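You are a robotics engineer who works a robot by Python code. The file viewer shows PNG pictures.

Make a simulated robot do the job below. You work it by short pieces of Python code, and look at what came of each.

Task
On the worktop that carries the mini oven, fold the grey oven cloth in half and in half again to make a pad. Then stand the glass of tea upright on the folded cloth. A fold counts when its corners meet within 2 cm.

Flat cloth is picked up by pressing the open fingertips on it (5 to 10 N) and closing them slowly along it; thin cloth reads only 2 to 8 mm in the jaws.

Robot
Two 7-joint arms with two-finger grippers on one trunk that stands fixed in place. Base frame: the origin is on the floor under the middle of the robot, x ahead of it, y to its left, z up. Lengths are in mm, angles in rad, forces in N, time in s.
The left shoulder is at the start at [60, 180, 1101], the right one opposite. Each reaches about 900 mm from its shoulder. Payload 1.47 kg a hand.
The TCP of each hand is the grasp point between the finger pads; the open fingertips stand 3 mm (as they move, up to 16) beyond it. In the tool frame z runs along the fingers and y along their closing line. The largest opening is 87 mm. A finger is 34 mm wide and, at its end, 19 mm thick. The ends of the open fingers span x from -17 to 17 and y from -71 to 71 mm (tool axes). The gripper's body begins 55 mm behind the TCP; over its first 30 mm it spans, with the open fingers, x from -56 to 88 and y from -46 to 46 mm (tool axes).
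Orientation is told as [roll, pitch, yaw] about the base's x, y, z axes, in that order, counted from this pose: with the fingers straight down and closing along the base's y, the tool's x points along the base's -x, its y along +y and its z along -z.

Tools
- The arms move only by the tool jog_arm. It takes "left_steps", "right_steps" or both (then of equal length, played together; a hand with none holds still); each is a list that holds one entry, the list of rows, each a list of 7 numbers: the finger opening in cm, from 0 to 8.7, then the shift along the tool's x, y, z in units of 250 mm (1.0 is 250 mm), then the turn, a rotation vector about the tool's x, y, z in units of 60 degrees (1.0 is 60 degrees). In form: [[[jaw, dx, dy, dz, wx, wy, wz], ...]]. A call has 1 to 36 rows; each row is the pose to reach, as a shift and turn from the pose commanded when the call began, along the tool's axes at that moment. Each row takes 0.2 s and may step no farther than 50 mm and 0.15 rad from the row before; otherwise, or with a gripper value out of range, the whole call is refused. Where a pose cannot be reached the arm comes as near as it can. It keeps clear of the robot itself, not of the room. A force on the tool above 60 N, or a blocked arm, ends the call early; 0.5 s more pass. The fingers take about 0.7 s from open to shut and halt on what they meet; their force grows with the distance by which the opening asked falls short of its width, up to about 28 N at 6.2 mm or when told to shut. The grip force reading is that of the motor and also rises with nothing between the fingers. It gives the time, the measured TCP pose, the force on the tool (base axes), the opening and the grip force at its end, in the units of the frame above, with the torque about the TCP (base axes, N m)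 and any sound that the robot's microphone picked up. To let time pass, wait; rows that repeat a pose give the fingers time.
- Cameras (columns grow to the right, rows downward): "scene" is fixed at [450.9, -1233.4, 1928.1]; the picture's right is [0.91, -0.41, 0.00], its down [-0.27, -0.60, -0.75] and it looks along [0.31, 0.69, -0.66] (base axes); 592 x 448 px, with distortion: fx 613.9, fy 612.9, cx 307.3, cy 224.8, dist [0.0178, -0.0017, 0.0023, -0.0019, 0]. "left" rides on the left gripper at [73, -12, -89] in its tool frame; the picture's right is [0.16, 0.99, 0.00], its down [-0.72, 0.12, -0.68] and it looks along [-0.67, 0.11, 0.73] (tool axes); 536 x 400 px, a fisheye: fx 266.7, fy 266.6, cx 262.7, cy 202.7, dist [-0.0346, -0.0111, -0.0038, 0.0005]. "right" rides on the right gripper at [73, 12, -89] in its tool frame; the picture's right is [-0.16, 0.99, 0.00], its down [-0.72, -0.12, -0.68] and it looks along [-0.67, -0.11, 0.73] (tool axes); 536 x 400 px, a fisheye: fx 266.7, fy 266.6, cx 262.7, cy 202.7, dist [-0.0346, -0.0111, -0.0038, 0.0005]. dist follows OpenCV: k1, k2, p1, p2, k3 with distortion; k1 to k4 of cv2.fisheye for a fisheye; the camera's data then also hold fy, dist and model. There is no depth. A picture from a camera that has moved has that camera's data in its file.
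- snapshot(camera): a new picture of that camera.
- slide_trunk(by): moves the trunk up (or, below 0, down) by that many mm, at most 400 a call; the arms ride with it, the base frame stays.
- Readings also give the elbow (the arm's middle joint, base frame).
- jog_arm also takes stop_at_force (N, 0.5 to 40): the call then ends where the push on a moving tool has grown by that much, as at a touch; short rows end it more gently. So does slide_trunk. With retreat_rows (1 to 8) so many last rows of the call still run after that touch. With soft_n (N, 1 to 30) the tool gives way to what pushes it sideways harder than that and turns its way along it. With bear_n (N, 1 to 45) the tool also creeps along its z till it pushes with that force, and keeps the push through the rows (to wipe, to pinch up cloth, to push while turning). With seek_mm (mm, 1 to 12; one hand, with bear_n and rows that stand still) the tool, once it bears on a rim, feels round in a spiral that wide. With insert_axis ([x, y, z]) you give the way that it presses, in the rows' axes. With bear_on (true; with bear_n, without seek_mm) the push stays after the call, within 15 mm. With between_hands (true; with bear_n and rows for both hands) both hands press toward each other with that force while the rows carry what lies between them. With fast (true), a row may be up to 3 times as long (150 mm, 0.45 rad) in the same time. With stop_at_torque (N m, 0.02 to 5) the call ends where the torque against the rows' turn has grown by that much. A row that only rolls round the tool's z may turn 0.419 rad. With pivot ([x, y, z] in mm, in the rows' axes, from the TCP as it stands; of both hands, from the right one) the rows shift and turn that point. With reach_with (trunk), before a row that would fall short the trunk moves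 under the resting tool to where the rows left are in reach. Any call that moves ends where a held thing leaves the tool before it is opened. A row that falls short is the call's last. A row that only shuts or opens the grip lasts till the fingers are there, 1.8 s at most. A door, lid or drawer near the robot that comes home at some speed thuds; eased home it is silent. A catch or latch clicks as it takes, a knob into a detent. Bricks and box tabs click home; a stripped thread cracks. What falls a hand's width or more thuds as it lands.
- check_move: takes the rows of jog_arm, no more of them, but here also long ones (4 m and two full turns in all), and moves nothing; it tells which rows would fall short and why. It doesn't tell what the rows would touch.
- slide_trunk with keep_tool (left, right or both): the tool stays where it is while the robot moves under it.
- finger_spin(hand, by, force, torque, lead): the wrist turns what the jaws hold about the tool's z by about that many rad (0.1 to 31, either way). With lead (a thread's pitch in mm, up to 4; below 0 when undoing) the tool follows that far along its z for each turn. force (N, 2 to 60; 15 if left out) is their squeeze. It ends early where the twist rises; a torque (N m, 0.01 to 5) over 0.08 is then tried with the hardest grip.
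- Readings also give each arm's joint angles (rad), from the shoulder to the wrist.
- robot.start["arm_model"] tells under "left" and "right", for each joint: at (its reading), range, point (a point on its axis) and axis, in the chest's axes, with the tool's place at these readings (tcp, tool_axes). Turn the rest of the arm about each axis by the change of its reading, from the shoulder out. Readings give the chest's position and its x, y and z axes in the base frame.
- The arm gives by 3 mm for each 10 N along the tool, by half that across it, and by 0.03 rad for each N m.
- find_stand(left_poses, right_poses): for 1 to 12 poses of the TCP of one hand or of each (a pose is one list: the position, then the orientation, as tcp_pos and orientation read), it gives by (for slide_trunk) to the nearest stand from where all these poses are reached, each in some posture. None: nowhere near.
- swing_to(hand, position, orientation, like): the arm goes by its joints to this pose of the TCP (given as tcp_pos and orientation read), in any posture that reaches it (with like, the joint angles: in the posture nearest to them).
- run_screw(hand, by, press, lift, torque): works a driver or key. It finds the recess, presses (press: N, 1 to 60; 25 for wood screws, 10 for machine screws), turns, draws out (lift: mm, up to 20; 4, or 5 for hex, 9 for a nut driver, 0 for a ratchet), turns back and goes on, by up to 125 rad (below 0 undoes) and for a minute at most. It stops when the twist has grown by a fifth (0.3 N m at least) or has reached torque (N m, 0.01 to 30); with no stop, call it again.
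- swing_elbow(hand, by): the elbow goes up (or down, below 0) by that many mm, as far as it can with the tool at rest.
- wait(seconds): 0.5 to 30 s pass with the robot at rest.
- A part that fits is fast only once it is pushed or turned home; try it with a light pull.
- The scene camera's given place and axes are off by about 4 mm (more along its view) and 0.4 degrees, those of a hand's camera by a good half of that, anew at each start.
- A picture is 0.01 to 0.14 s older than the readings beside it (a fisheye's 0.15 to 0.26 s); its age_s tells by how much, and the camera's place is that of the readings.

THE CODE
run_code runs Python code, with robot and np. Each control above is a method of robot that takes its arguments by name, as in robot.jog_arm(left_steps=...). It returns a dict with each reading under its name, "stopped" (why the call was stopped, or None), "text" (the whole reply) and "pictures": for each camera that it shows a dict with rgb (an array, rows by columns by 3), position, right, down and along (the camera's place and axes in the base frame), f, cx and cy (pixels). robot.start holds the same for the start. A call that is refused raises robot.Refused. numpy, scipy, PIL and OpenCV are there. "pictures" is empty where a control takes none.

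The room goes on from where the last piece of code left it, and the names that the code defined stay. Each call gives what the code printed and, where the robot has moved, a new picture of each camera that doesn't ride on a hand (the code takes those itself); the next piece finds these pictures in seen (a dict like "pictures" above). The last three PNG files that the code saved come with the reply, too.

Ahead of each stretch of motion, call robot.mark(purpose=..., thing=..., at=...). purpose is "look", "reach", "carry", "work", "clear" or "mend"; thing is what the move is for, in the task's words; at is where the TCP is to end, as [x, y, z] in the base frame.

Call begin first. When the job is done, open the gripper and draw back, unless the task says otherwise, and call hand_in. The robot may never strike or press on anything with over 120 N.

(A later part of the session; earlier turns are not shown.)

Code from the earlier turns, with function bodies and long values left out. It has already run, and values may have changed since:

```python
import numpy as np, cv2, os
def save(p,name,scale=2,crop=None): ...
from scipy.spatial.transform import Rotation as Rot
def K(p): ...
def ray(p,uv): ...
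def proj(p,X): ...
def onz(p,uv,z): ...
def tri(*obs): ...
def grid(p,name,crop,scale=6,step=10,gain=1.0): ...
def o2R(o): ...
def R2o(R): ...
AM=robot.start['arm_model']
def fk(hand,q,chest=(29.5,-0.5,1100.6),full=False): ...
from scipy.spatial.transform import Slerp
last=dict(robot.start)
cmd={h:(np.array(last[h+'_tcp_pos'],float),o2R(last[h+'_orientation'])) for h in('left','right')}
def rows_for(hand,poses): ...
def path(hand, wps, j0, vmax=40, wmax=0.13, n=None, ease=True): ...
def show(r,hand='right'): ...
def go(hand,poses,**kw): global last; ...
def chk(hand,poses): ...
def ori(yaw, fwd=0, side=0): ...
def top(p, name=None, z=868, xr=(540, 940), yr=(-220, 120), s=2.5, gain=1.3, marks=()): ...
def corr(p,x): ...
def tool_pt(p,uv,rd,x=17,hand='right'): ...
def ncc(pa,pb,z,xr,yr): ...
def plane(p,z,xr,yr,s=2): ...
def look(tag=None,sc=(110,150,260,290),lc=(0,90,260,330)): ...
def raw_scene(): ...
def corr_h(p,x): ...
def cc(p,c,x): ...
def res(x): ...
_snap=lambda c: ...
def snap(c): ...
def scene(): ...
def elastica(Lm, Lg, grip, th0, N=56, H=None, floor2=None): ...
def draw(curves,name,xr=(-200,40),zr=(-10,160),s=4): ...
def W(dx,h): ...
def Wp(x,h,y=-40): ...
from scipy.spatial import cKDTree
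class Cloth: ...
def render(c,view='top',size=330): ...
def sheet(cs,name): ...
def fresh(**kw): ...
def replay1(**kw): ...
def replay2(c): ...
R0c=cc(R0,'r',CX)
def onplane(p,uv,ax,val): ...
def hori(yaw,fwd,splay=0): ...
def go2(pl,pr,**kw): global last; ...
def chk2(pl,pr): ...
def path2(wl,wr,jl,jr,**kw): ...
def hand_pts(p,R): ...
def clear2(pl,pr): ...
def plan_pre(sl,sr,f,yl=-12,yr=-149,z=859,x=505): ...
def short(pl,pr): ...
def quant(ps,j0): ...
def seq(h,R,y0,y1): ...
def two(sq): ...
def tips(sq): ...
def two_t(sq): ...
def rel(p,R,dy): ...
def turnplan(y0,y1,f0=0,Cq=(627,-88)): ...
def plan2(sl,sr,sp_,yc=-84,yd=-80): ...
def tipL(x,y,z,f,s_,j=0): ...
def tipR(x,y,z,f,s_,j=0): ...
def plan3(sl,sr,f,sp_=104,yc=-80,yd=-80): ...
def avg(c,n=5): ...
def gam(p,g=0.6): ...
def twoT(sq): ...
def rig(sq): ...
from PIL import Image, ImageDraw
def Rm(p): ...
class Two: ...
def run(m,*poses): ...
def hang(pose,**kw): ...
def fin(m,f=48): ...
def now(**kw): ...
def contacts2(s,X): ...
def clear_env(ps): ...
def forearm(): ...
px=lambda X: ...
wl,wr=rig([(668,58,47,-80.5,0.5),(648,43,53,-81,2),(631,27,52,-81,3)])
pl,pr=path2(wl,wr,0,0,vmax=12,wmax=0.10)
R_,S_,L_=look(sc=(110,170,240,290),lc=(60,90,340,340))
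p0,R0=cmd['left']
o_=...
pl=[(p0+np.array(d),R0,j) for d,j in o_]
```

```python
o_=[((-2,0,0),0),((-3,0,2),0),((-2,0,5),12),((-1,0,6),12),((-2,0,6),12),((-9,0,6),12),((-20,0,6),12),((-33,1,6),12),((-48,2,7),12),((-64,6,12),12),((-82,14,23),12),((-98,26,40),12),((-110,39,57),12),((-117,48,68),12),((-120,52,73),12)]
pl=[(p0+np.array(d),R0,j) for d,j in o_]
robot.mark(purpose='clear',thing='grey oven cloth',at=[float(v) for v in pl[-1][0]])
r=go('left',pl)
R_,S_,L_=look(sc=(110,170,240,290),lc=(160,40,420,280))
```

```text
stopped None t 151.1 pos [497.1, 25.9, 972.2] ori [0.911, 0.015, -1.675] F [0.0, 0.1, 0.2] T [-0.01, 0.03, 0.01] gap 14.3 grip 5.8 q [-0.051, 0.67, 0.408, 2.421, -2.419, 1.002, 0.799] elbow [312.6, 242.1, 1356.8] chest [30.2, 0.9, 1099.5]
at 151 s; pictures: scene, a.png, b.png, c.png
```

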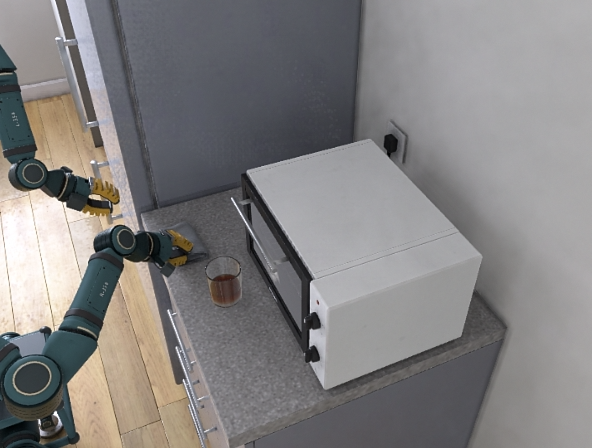

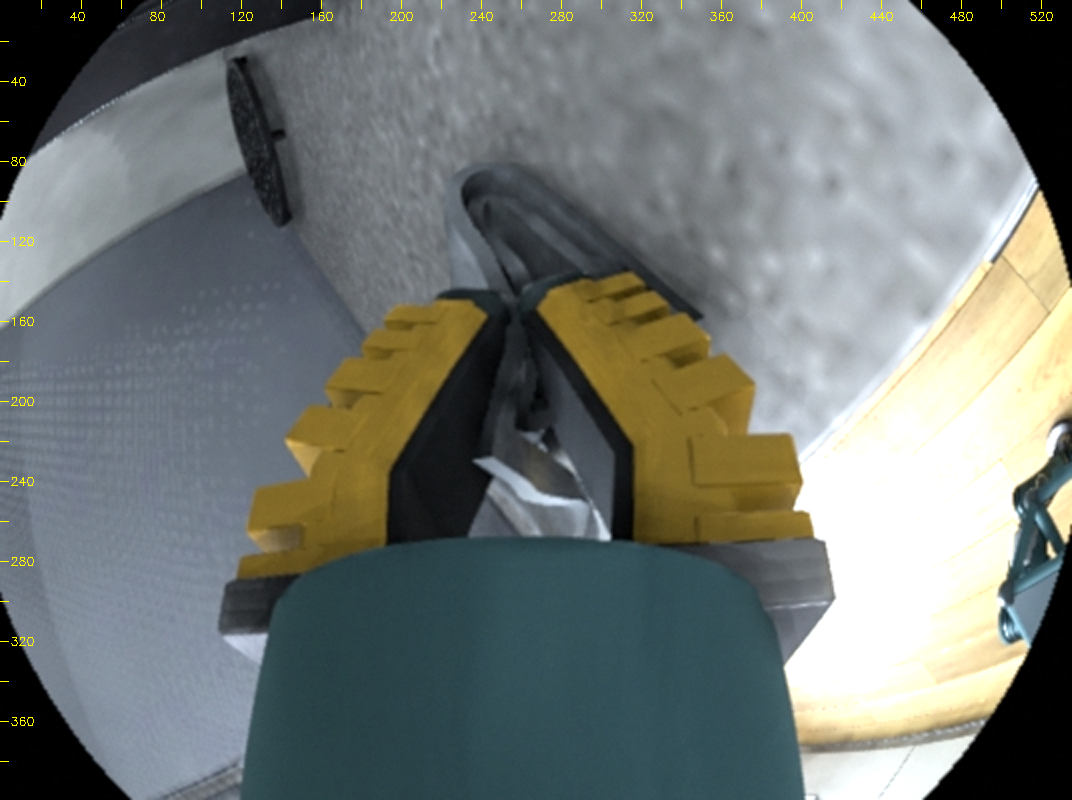

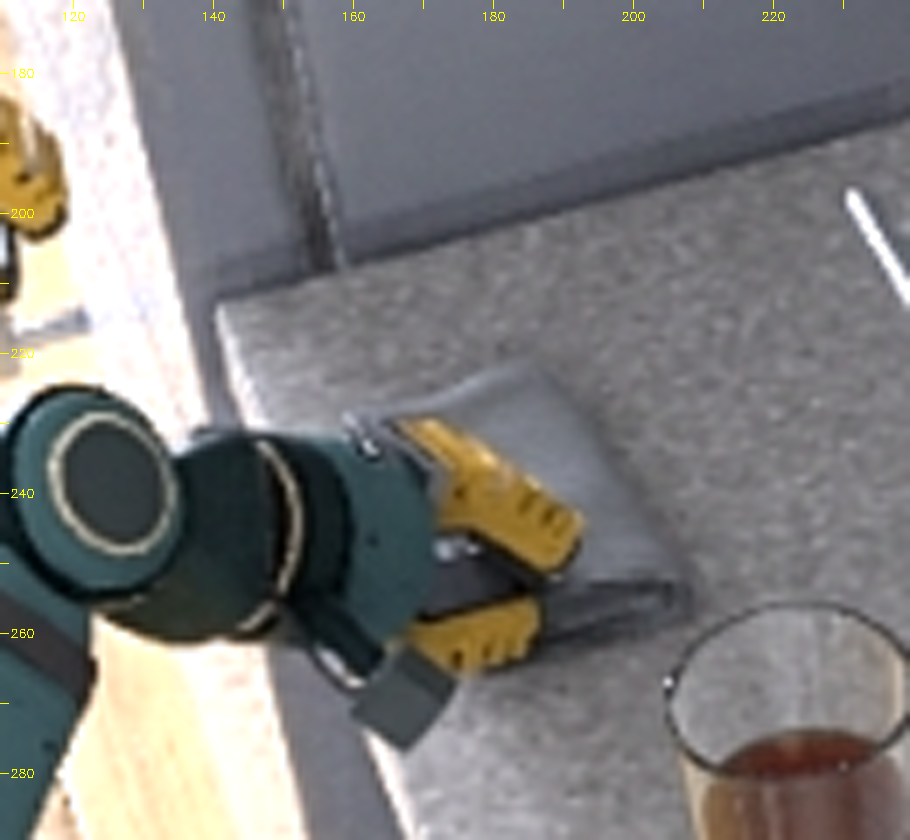

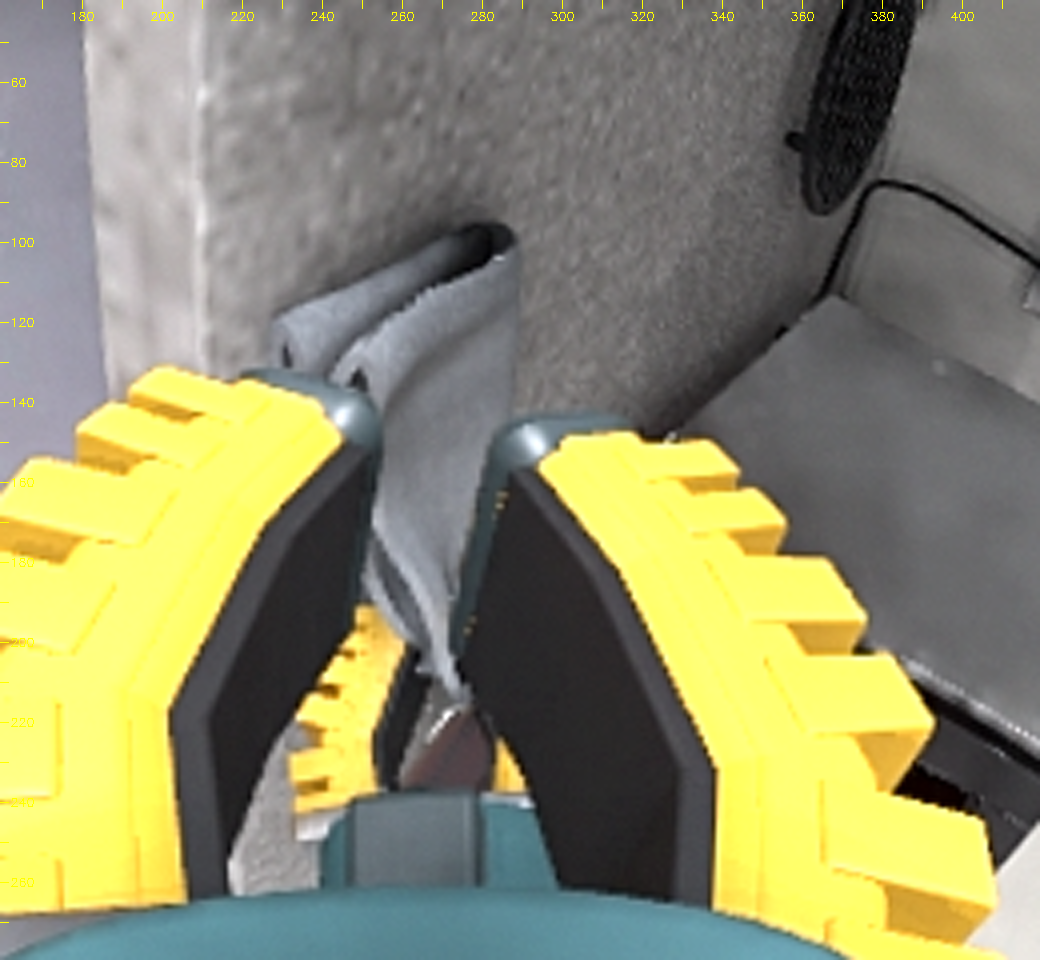

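```python
print('lower crease',onz(L_,(229,122),872),'upper',tri((L_,(247,127)),(S_,(159.5,229.5))))
p0,R0=cmd['right']
o_=[((1,0,1),0),((2,0,4),12),((3,0,5),12),((2,0,5),12),((-5,0,5),12),((-16,0,5),12),((-29,0,5),12),((-44,-1,6),12),((-59,-4,11),12),((-72,-9,19),12),((-80,-14,26),12),((-83,-16,29),12)]
pr=[(p0+np.array(d),R0,j) for d,j in o_]
chk('right',pr); clear_env(pr)
robot.mark(purpose='clear',thing='grey oven cloth',at=[float(v) for v in pr[-1][0]])
r=go('right',pr)
R_,S_,L_=look(sc=(110,170,240,290),lc=(160,40,420,280))
```

```text
lower crease [578.7186 -17.129  872.    ] upper (array([593.5, -23.4, 883.2]), [np.float64(1.7), np.float64(1.7)])
every row is in reach
fridge,worktop,oven,handle,glass [204.  12. 130. 145.  37.] max wrist x 486.0
stopped None t 154.0 pos [540.3, -153.9, 929.3] ori [-0.902, 0.047, 1.913] F [-0.2, 0.5, -0.7] T [-0.03, 0.0, 0.02] gap 13.5 grip 5.0 q [1.206, 1.59, 1.449, 2.349, -2.487, 1.197, -0.756] elbow [224.9, -483.7, 977.4] chest [30.3, 1.1, 1099.0]
at 154 s; pictures: scene, a.png, b.png, c.png
```

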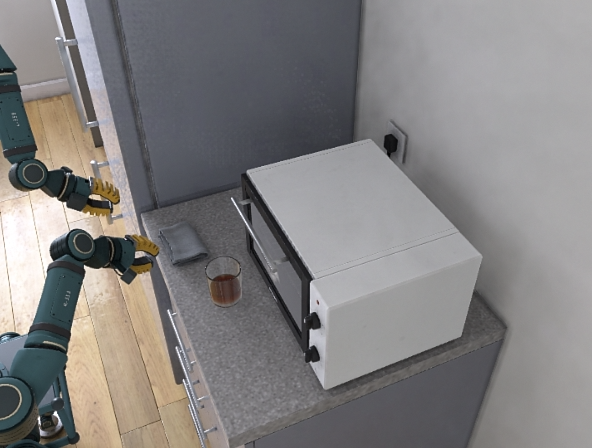

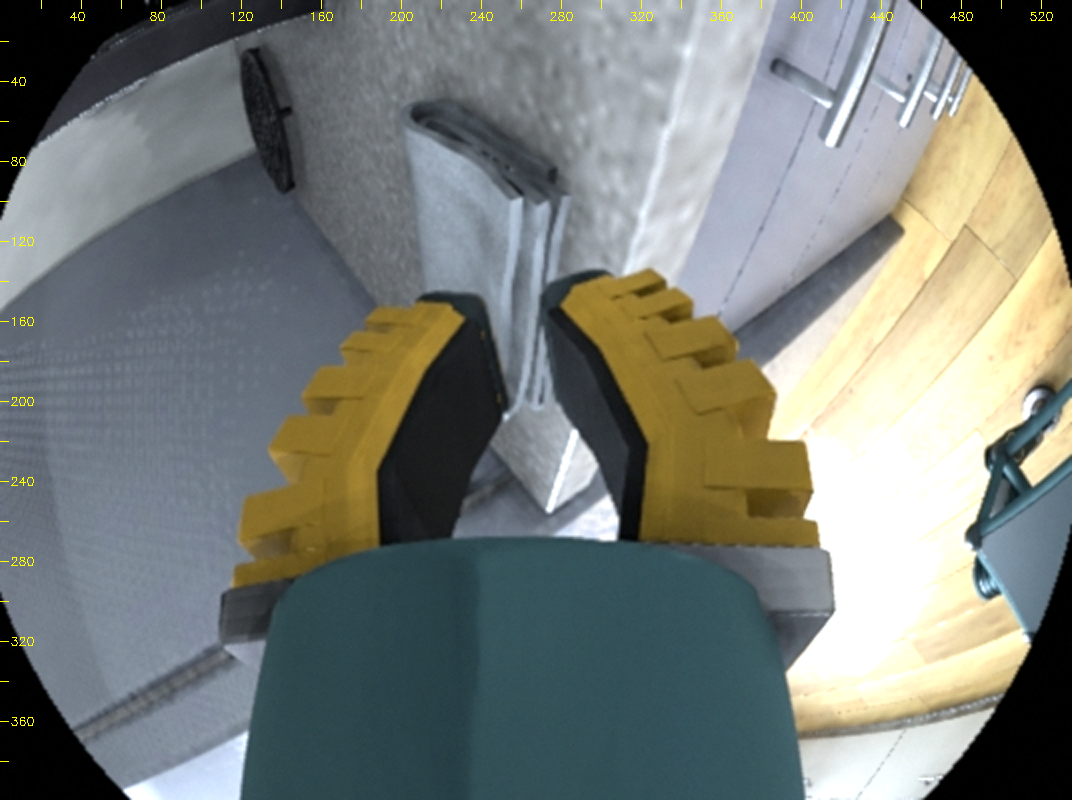

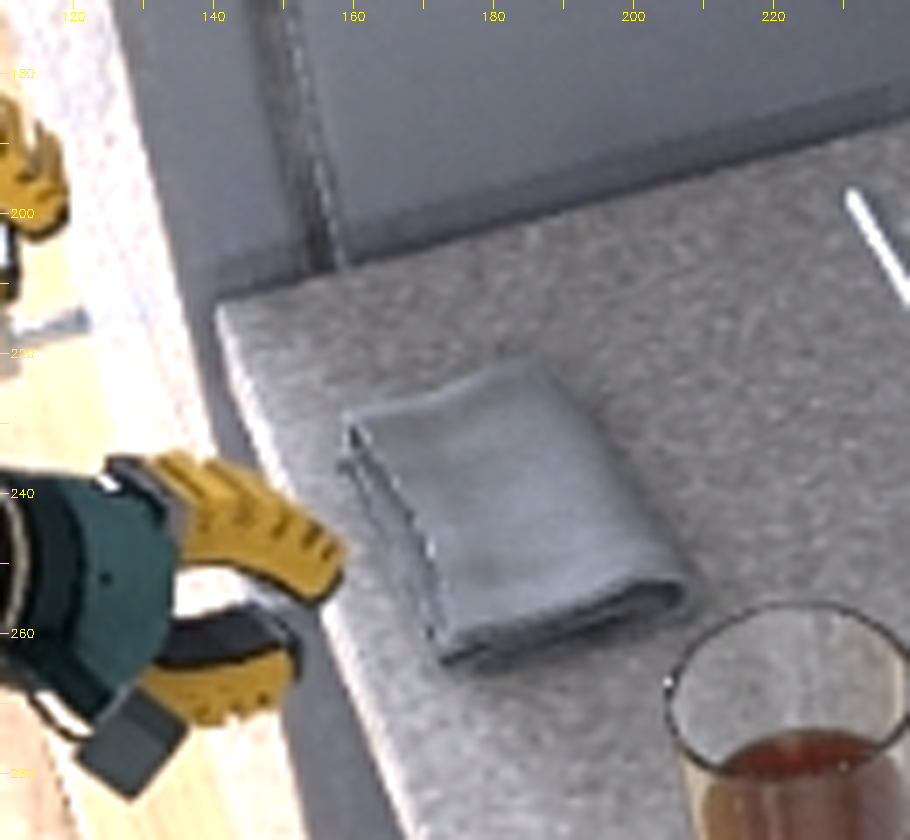

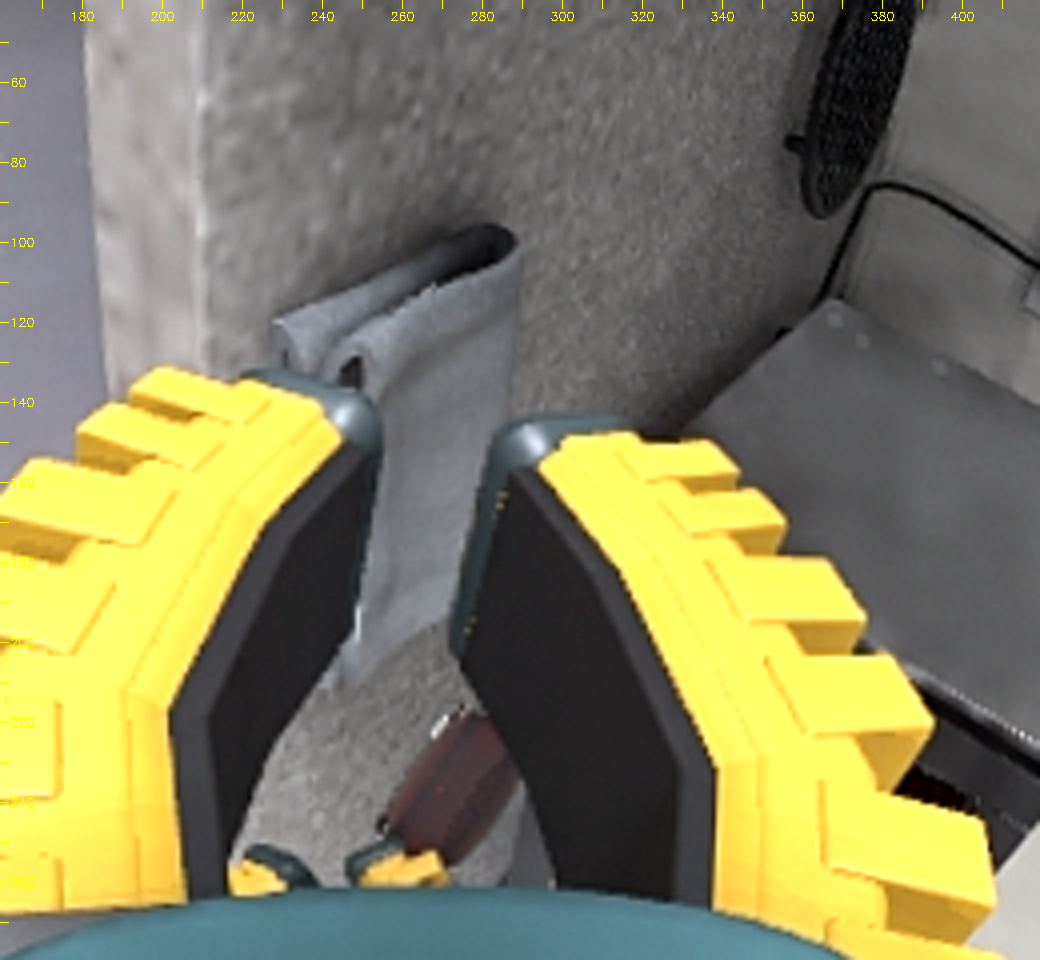

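```python
Rp,Sp,Lp=R_,S_,L_
grid(R_,'a.png',(195,40,300,125),10,5,gain=1.15)
grid(S_,'b.png',(152,215,215,272),16,5,gain=1.5)
grid(R_,'c.png',(225,120,300,225),9,5,gain=1.15)
print(R_['position'],L_['position'])
```

```text
[ 490.6068 -246.1166  977.46  ] [ 426.5934  103.961  1018.3293]
at 154 s; pictures: a.png, b.png, c.png
```

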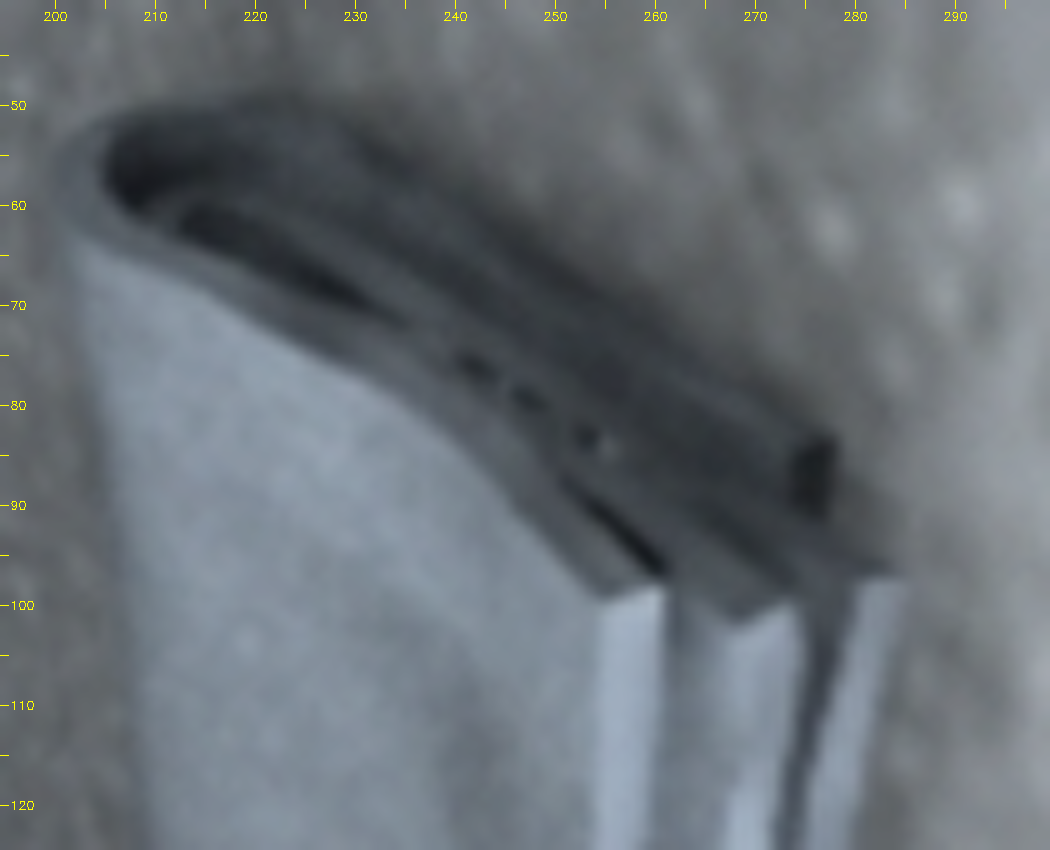

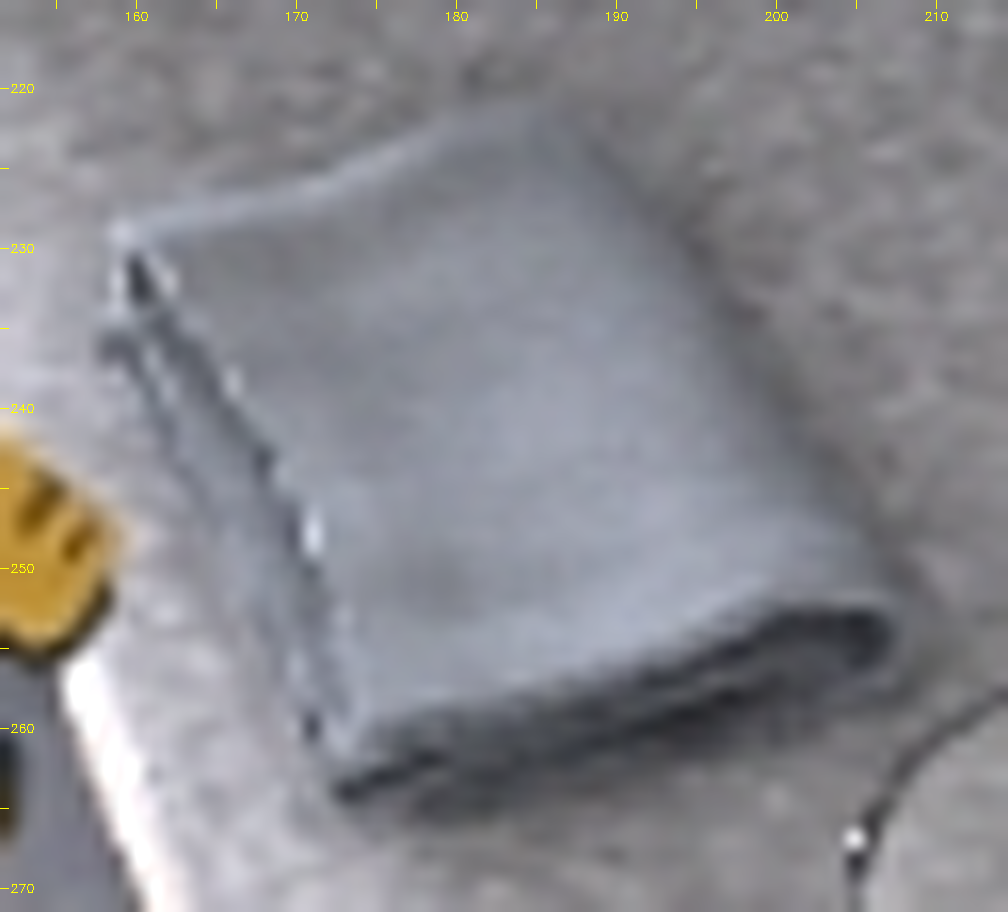

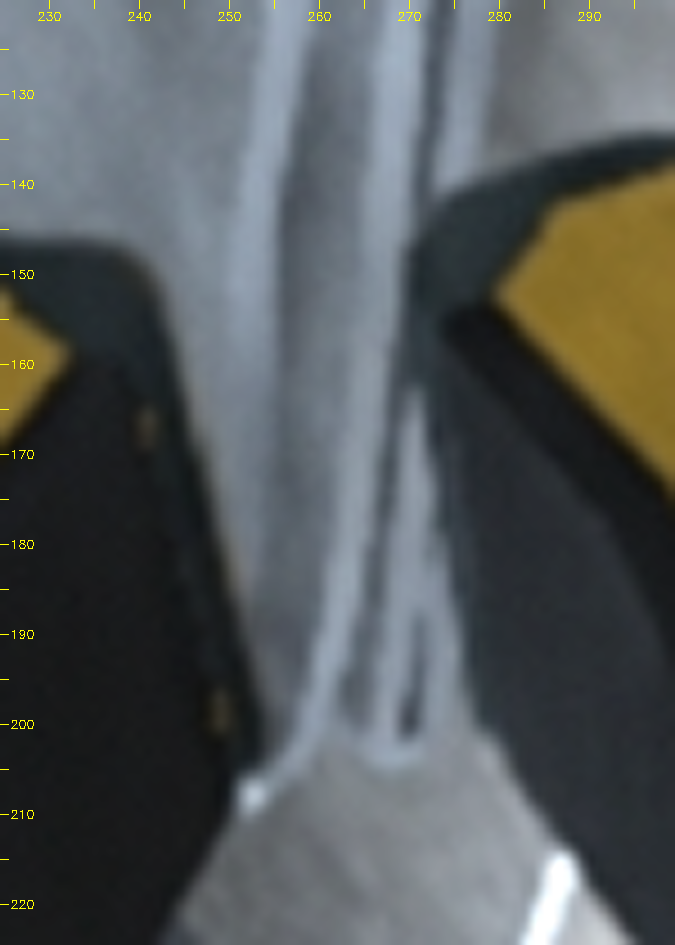

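```python
cs=[(276,84),(282.5,97),(270.5,100.5),(258,98.5)]
for zs in ((865,869,873,877),(865,870.5,876,881.5)):
    C4=np.array([onz(R_,uv,z) for uv,z in zip(cs,zs)]); D4=np.linalg.norm(C4[:,None]-C4[None],axis=2); print(C4.round(1).tolist(),'max 3d',D4.max().round(1),'max xy',np.linalg.norm(C4[:,None,:2]-C4[None,:,:2],axis=2).max().round(1))
print('tri top',tri((R_,(254.5,99.5)),(S_,(174.5,259.3))),'tri l2',tri((R_,(282.5,97)),(S_,(172.2,264.2))))
print('crease up',tri((R_,(252.5,208.5)),(S_,(159,228.8)),(L_,(248,125.5))),'low',tri((R_,(268,203.5)),(L_,(229.5,121))))
print('loop R',tri((R_,(201,57)),(S_,(207,253.5))),'loop L',tri((L_,(288,100)),(S_,(184.5,221.5))))
top(S_,'a.png',880,(560,760),(-350,20),3)
m_=AM['right']; print({k:np.round(v,2).tolist() for k,v in m_.items() if k in('range',)})
print([k for k in robot.start.keys()])
grid(S_,'b.png',(190,240,260,320),12,5,gain=1.3)
```

```text
[[603.3, -152.1, 865.0], [591.6, -149.3, 869.0], [598.1, -143.8, 873.0], [606.4, -142.0, 877.0]] max 3d 18.3 max xy 16.5
[[603.3, -152.1, 865.0], [590.2, -150.6, 870.5], [595.0, -146.7, 876.0], [601.2, -146.6, 881.5]] max 3d 17.5 max xy 13.2
tri top (array([ 600.3, -146.8,  885.8]), [np.float64(1.1), np.float64(1.1)]) tri l2 (array([ 592.6, -146.9,  870.2]), [np.float64(2.6), np.float64(2.6)])
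crease up (array([593.4, -21.4, 883.1]), [np.float64(1.4), np.float64(2.1), np.float64(1.0)]) low (array([588.1, -22.5, 864.9]), [np.float64(0.9), np.float64(0.9)])
loop R (array([ 679. , -149.1,  880.2]), [np.float64(2.3), np.float64(2.3)]) loop L (array([661. , -16.7, 881.7]), [np.float64(0.6), np.float64(0.6)])
{'range': [[-2.25, 2.25], [-1.47, 2.06], [-2.57, 2.57], [0.03, 2.57], [-2.86, 2.86], [-2.01, 2.01], [-3.0, 3.0]]}
['stopped', 'text', 't', 'left_tcp_pos', 'left_orientation', 'left_force', 'left_torque', 'left_finger_gap', 'left_gripper_force', 'left_joint angles', 'left_elbow', 'right_tcp_pos', 'right_orientation', 'right_force', 'right_torque', 'right_finger_gap', 'right_gripper_force', 'right_joint angles', 'right_elbow', 'trunk travel left (down, up)', 'chest position', 'chest axes', 'pictures', 'arm_model']
at 154 s; pictures: a.png, b.png
```

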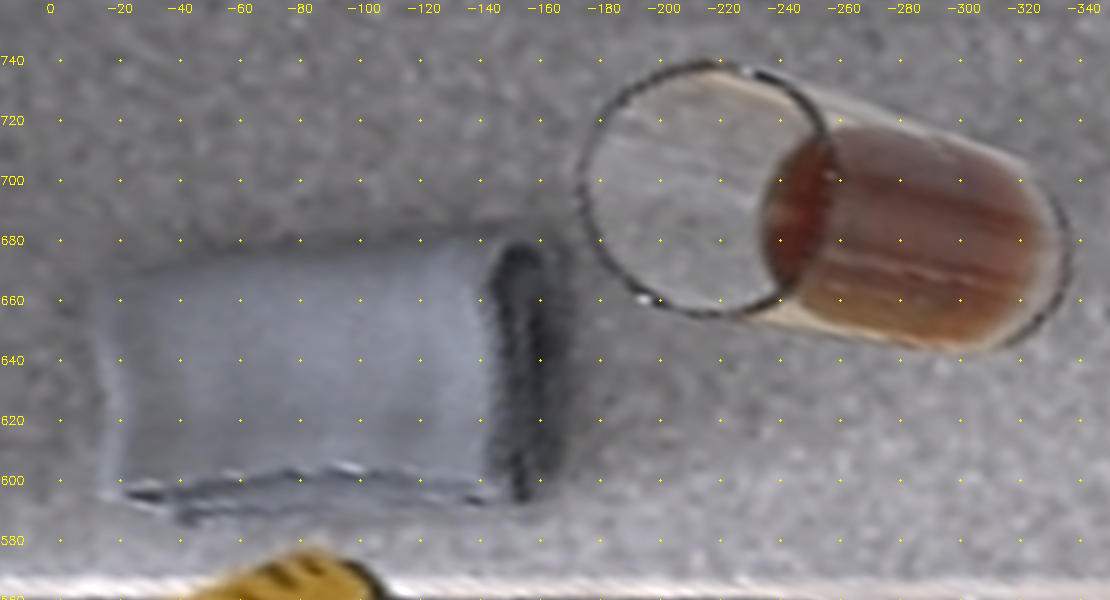

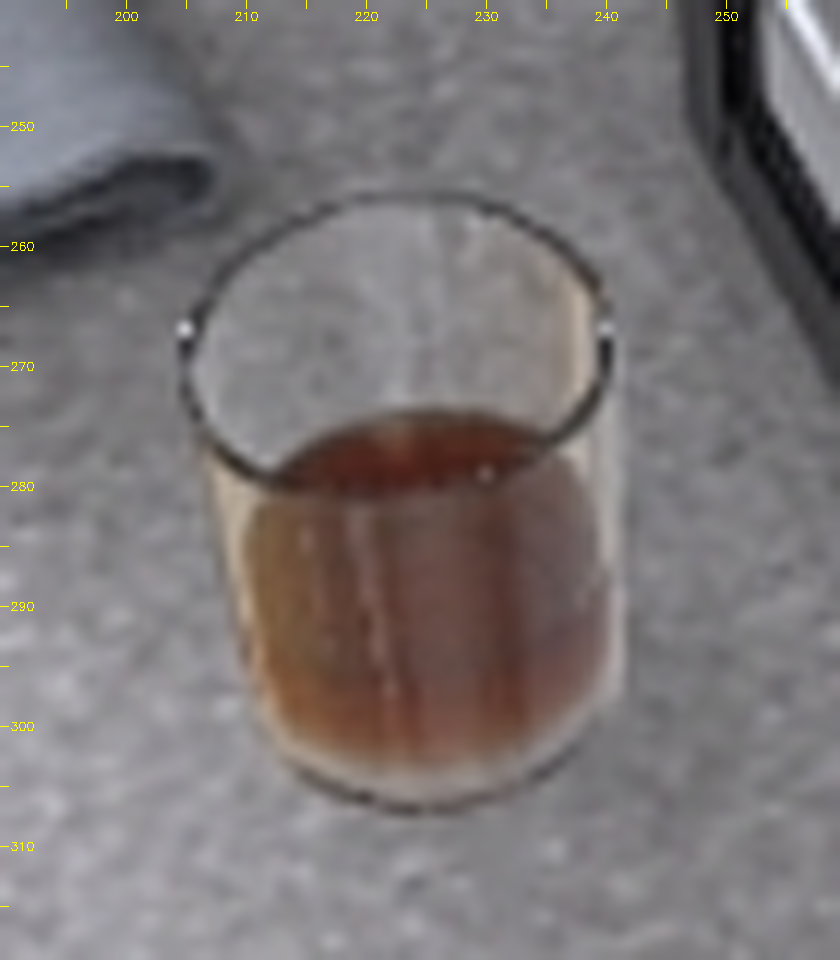

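```python
print(robot.start['pictures'].keys(), robot.start['right_finger_gap'], robot.start['right_tcp_pos'], robot.start['right_orientation'])
pics=[(k,v) for k,v in globals().items() if isinstance(v,dict) and 'rgb' in v and v.get('model')=='fisheye']
print([(k,np.round(v['position']).tolist()) for k,v in pics])
if 'right' in robot.start['pictures']: grid(robot.start['pictures']['right'],'a.png',(0,80,536,330),2,20,gain=1.3)
grid(R_,'b.png',(110,120,420,290),4,10,gain=2.0)
```

```text
dict_keys(['scene', 'right', 'left']) 86.8 [444.9, -294.7, 1088.3] [0.0, -0.001, -0.002]
[('L0', [370.0, 127.0, 1191.0]), ('R1', [597.0, -112.0, 1078.0]), ('L1', [370.0, 127.0, 1191.0]), ('R2', [620.0, -109.0, 971.0]), ('R3', [623.0, -110.0, 968.0]), ('R4', [569.0, -114.0, 1022.0]), ('L4', [370.0, 127.0, 1191.0]), ('R5', [574.0, -113.0, 1082.0]), ('L5', [370.0, 127.0, 1191.0]), ('R1c', [596.0, -111.0, 1077.0]), ('R6', [680.0, -108.0, 994.0]), ('L6', [372.0, 125.0, 1192.0]), ('R7', [575.0, -112.0, 1191.0]), ('L7', [372.0, 125.0, 1192.0]), ('R8', [691.0, -111.0, 1077.0]), ('L8', [373.0, 125.0, 1192.0]), ('R9', [643.0, -101.0, 1021.0]), ('L9', [372.0, 125.0, 1192.0]), ('R10', [635.0, -102.0, 1079.0]), ('L10', [372.0, 125.0, 1192.0]), ('R11', [640.0, -68.0, 1077.0]), ('L11', [372.0, 125.0, 1192.0]), ('L0c', [372.0, 125.0, 1192.0]), ('R0c', [372.0, -283.0, 1176.0]), ('Rn', [640.0, -68.0, 1077.0]), ('p', [608.0, 53.0, 1011.0]), ('R12', [632.0, -103.0, 976.0]), ('L12', [372.0, 125.0, 1192.0]), ('R13', [617.0, -114.0, 1070.0]), ('L13', [373.0, 125.0, 1192.0]), ('R14', [635.0, -118.0, 970.0]), ('L14', [372.0, 125.0, 1192.0]), ('R15', [600.0, -147.0, 971.0]), ('L15', [372.0, 125.0, 1192.0]), ('R16', [443.0, -238.0, 879.0]), ('L16', [430.0, 61.0, 879.0]), ('R17', [476.0, -236.0, 879.0]), ('L17', [464.0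, 62.0, 880.0]), ('Ra', [475.0, -236.0, 880.0]), ('La', [465.0, 63.0, 881.0]), ('R18', [460.0, -245.0, 1118.0]), ('L18', [449.0, 52.0, 1119.0]), ('R19', [622.0, -244.0, 1012.0]), ('L19', [608.0, 53.0, 1011.0]), ('R20', [567.0, -248.0, 945.0]), ('L20', [543.0, 47.0, 944.0]), ('R21', [495.0, -247.0, 966.0]), ('L21', [472.0, 52.0, 968.0]), ('R22', [590.0, -122.0, 975.0]), ('L22', [427.0, 87.0, 958.0]), ('R23', [644.0, -149.0, 969.0]), ('L23', [427.0, 87.0, 958.0]), ('R24', [449.0, -232.0, 893.0]), ('L24', [425.0, 53.0, 895.0]), ('R25', [493.0, -229.0, 905.0]), ('L25', [470.0, 59.0, 903.0]), ('R26', [482.0, -230.0, 1047.0]), ('L26', [457.0, 54.0, 1049.0]), ('R27', [611.0, -228.0, 1033.0]), ('L27', [586.0, 53.0, 1036.0]), ('R_', [491.0, -246.0, 977.0]), ('L_', [427.0, 104.0, 1018.0]), ('Rp', [491.0, -246.0, 977.0]), ('Lp', [427.0, 104.0, 1018.0])]
at 154 s; pictures: a.png, b.png
```

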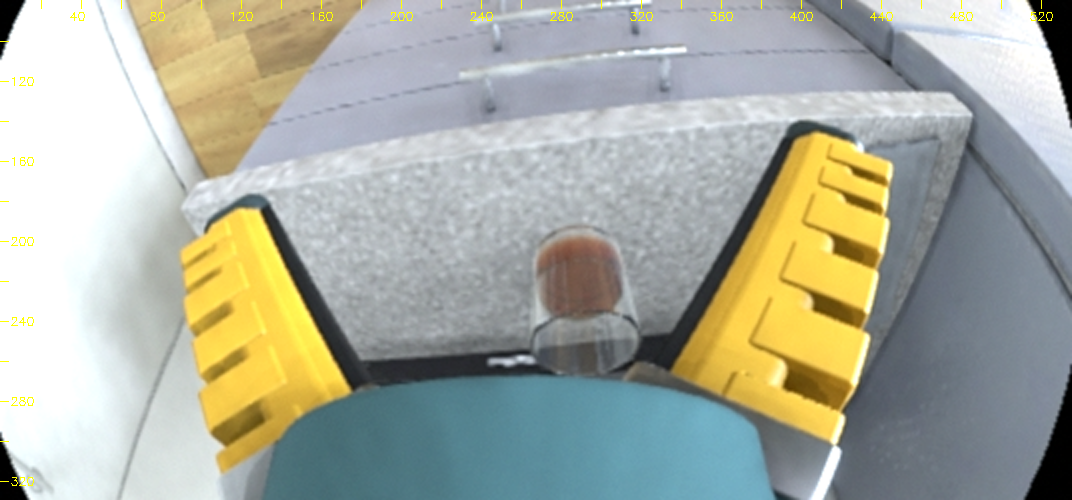

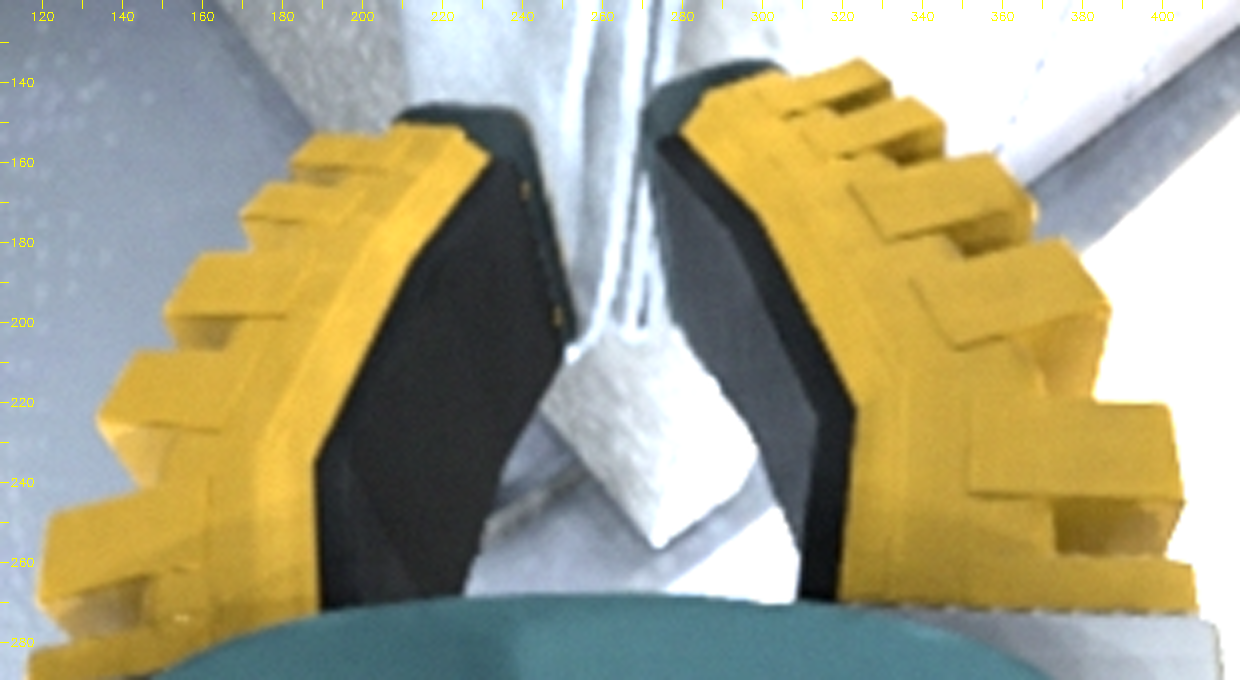

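```python
Rs0=robot.start['pictures']['right']; T0=np.array(robot.start['right_tcp_pos']); Q0=o2R(robot.start['right_orientation'])
def intool(p,uv,T,Q,xv=17):
    o,v=ray(p,uv); o=Q.T@(o-T); v=Q.T@v; return (o+v*(xv-o[0])/v[0]).round(1)
for uv in [(133,181),(145,205),(162,237),(180,268),(393,146),(375,182),(357,215),(336,250)]: print(uv,intool(Rs0,uv,T0,Q0))
T1=np.array(last['right_tcp_pos']);Q1=o2R(last['right_orientation'])
for uv in [(240,150),(238,160),(219,187),(197,235),(198,270),(272,146),(274,156),(292,178),(314,222),(309,268)]: print(uv,intool(R_,uv,T1,Q1))
def ovl(p,name,crop,sc,g=(679,-288,952,40,35),gain=1.2,zb=862.4):
    grid(p,name,crop,sc,5 if sc>6 else 10,gain=gain); im_=Image.open(name).convert('RGB'); d_=ImageDraw.Draw(im_)
    a=np.linspace(0,2*np.pi,36,endpoint=False)
    for z,r_,col in ((g[2],g[3],'red'),(zb,g[4],'cyan')):
        for u,v in proj(p,np.c_[g[0]+r_*np.cos(a),g[1]+r_*np.sin(a),np.full(36,z)]):
            u=(u-crop[0]+.5)*sc; v=(v-crop[1]+.5)*sc; d_.ellipse([u-1.5,v-1.5,u+1.5,v+1.5],fill=col)
    im_.save(name)
ovl(S_,'a.png',(195,248,250,315),14)
ovl(R0c,'b.png',(255,180,330,275),10)
```

```text
(133, 181) [ 17.  -57.3  -1.7]
(145, 205) [ 17.  -43.6 -19.9]
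(162, 237) [ 17.  -30.7 -37.2]
(180, 268) [ 17.  -21.4 -49.7]
(393, 146) [17.  57.1 -1. ]
(375, 182) [ 17.   41.  -22.6]
(357, 215) [ 17.   30.6 -36.6]
(336, 250) [ 17.   22.  -48.2]
(240, 150) [17.  -4.8  4.2]
(238, 160) [17.  -5.1 -3.1]
(219, 187) [ 17.  -10.8 -18.4]
(197, 235) [ 17.  -15.1 -39.5]
(198, 270) [ 17.  -12.8 -51.9]
(272, 146) [17.   8.4  3.8]
(274, 156) [17.   8.9 -3.7]
(292, 178) [ 17.   14.5 -18.5]
(314, 222) [ 17.   18.9 -39.2]
(309, 268) [ 17.   15.8 -54. ]
at 154 s; pictures: a.png, b.png
```

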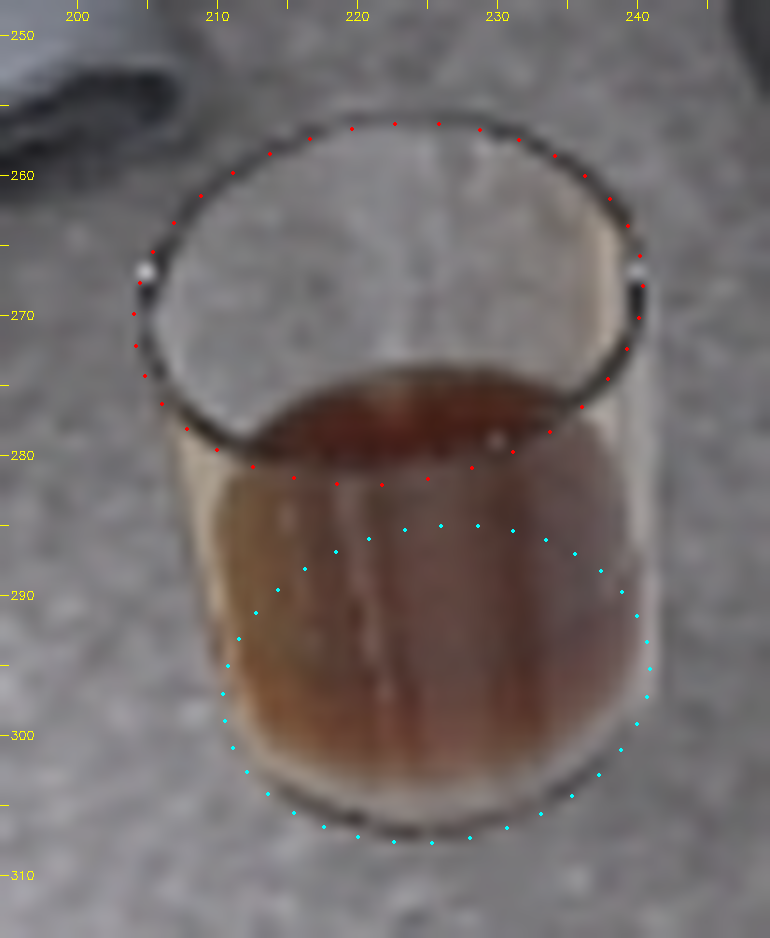

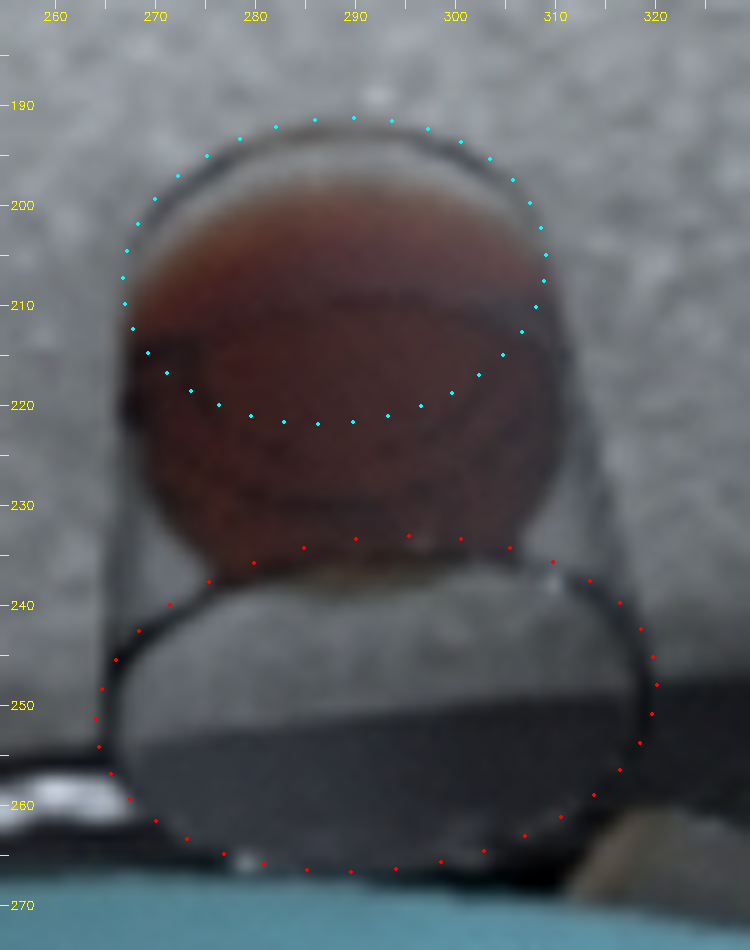

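```python
GL=np.array([679.,-288.])
def hand2(p,R,j):
    q=[]; k=j/87
    for z in np.arange(-240,-54,8):
        for a in np.linspace(0,2*np.pi,20,endpoint=False): q.append([46*np.cos(a),46*np.sin(a),z])
    for y in (-20,0,20):
        for z in (-55,-75,-100): q.append([-56,y,z])
    for x in (50,70,88,105):
        for y in (-28,0,28):
            for z in (-70,-100,-122): q.append([x,y,z])
    for u in np.linspace(0,1,9):
        z=-55+u*(55+14-11*k); yi=(17*(1-u)+k*57*u); yo=46*(1-u)+u*(19+52*k)+10*np.sin(np.pi*u)
        for sg in (-1,1):
            for x in (-17,0,17):
                for y in (yi,(yi+yo)/2,yo): q.append([x,sg*y,z])
    return np.array(p)+np.array(q)@R.T
def clr(ps,g=GL,gz=862.4,each=False):
    o_=[]
    for p,R,j in ps:
        q=hand2(p,R,j)
        box=lambda lo,hi: np.linalg.norm(np.maximum(np.maximum(np.array(lo)-q,q-np.array(hi)),0),axis=1).min()
        rr=35+5*np.clip((q[:,2]-gz)/91,0,1)
        gl=np.hypot(np.maximum(np.hypot(q[:,0]-g[0],q[:,1]-g[1])-rr,0),np.maximum(q[:,2]-gz-91,0)).min()
        o_.append([box([569,-630,0],[1200,88,862]),box([586,-153,860],[682,-15,888]),box([772,-620,860],[1100,-177,1120]),box([728,-480,1078],[775,-212,1102]),gl,cKDTree(hand2(*cmd['left'],14)).query(q)[0].min()])
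    print('worktop,pad,oven,handle,glass,left',np.min(o_,0).round())
    if each: print(np.round(o_).T)
YAW=14; FG=78
RG=hori(180,FG,YAW); ah=np.array([np.cos(np.radians(YAW)),np.sin(np.radians(YAW)),0])
PG=np.r_[GL,924.]
pre=PG-85*ah+[0,0,8]
Rmid=Slerp([0,1],Rot.from_matrix([cmd['right'][1],RG]))(0.55).as_matrix()
pr=path('right',[((548,-238,945),Rmid,48),(pre,RG,87)],12,vmax=25,wmax=0.14)
pr=quant(pr,12)
print(len(pr),pre); chk('right',pr); clr(pr)
ext=pr+[(PG,RG,87),(PG+[0,0,45],RG,87),(np.array([637,-90,969.]),RG,87),(np.array([637,-90,942.]),RG,87)]
chk('right',ext); clr([(PG,RG,87)]); clr([(np.array([637,-90,942.]),RG,87)],g=(637,-90),gz=880)
```

```text
15 [ 596.5249 -308.5634  932.    ]
every row is in reach
worktop,pad,oven,handle,glass,left [ 41.  49. 152. 169.  57.  96.]
right hand would fall short: row 18, 19 (row 18: joint 2, 5 at its end (1 is at the shoulder); short by 62.0 mm and 0.017 rad; another posture of the arm reaches the last pose; with reach_with the robot looks for a place from which the rows are in reach)
worktop,pad,oven,handle,glass,left [ 19.  69.  70.  95.   3. 264.]
worktop,pad,oven,handle,glass,left [ 37.  13. 113. 148.   3.  65.]
at 154 s; pictures: scene
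```

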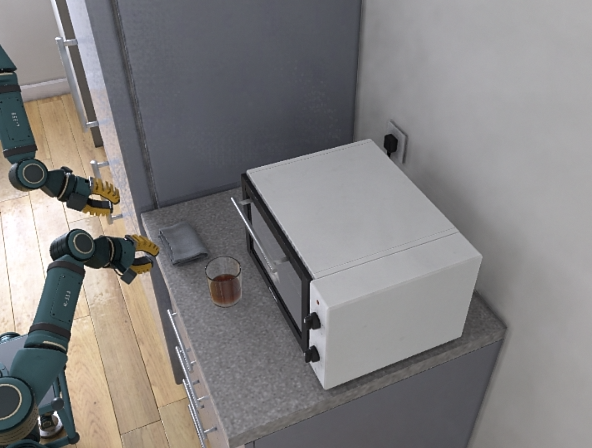

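```python
def plan(yaw,fg,yaw2,n=13):
    RG=hori(180,fg,yaw); ah=np.array([np.cos(np.radians(yaw)),np.sin(np.radians(yaw)),0]); R2=hori(180,fg,yaw2)
    pre=PG-85*ah+[0,0,8]; Rmid=Slerp([0,1],Rot.from_matrix([cmd['right'][1],RG]))(0.55).as_matrix()
    a=quant(path('right',[((548,-238,945),Rmid,48),(pre,RG,87)],12,vmax=25,wmax=0.14),12)
    sl=Slerp([0,1],Rot.from_matrix([RG,R2])); A=PG+[0,0,45]; B=np.array([637,-90,969.])
    return a+[(PG-40*ah,RG,87),(PG,RG,87),(A,RG,87)]+[(A+(B-A)*u,sl(u).as_matrix(),87) for u in np.linspace(0,1,9)[1:]]+[(B-[0,0,30],R2,87),(B-[0,0,25]-80*R2[:,2],R2,87)]
for yaw,fg,yaw2 in ((14,78,30),(14,78,45),(25,78,45),(14,70,30),(14,70,45),(0,78,0),(25,72,55)):
    e=plan(yaw,fg,yaw2); print(yaw,fg,yaw2,len(e),robot.check_move(right_steps=[rows_for('right',e)])['text'][:150])
```

```text
14 78 30 28 every row is in reach
14 78 45 28 every row is in reach
25 78 45 29 every row is in reach
14 70 30 28 every row is in reach
14 70 45 28 every row is in reach
0 78 0 28 right hand would fall short: row 11, 12, 13, 14, 15, 16, 17, 19, 20, 21, 22, 23, 24, 25, 26, 27, 28 (row 11: joint 2, 5 at its end (1 is at the should
25 72 55 29 every row is in reach
at 154 s; pictures: scene
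```

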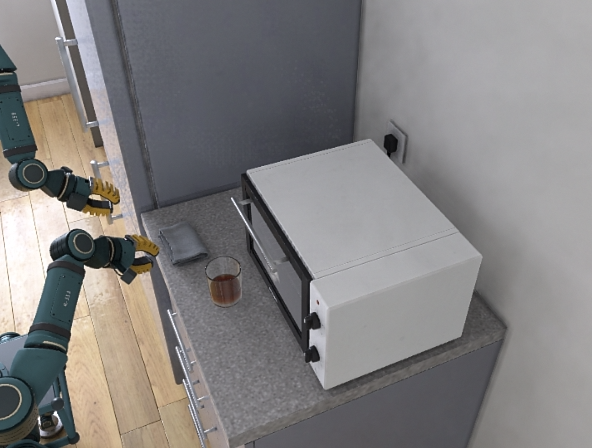

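```python
YAW=22; FG=76; YAW2=40
e=plan(YAW,FG,YAW2); print(robot.check_move(right_steps=[rows_for('right',e)])['text'][:150])
RG=hori(180,FG,YAW); ah=np.array([np.cos(np.radians(YAW)),np.sin(np.radians(YAW)),0])
pre=PG-80*ah+[0,0,8]
Rmid=Slerp([0,1],Rot.from_matrix([cmd['right'][1],RG]))(0.55).as_matrix()
pr=quant(path('right',[((546,-256,944),Rmid,48),(pre,RG,87)],12,vmax=25,wmax=0.14),12)
print(len(pr),pre); clr(pr)
if robot.check_move(right_steps=[rows_for('right',pr)])['text'].startswith('every'):
    robot.mark(purpose='reach',thing='glass of tea',at=[float(v) for v in PG])
    r=go('right',pr)
    Rg=snap('right'); Sg=scene()
    ovl(Rg,'a.png',(60,40,480,320),2.5 if False else 3)
    grid(Sg,'b.png',(120,200,270,330),7,10,gain=1.3)
```

```text
every row is in reach
16 [ 604.8253 -317.9685  932.    ]
worktop,pad,oven,handle,glass,left [ 34.  49. 134. 155.  53.  96.]
stopped None t 157.7 pos [605.5, -318.7, 930.3] ori [-0.001, 1.334, -2.759] F [0.2, 0.0, -0.8] T [-0.01, 0.04, 0.02] gap 87.1 grip 0.0 q [1.484, 1.415, 1.333, 1.995, -2.709, 0.211, -2.238] elbow [128.3, -532.2, 1018.8] chest [30.2, 1.2, 1098.6]
at 158 s; pictures: scene, a.png, b.png
```

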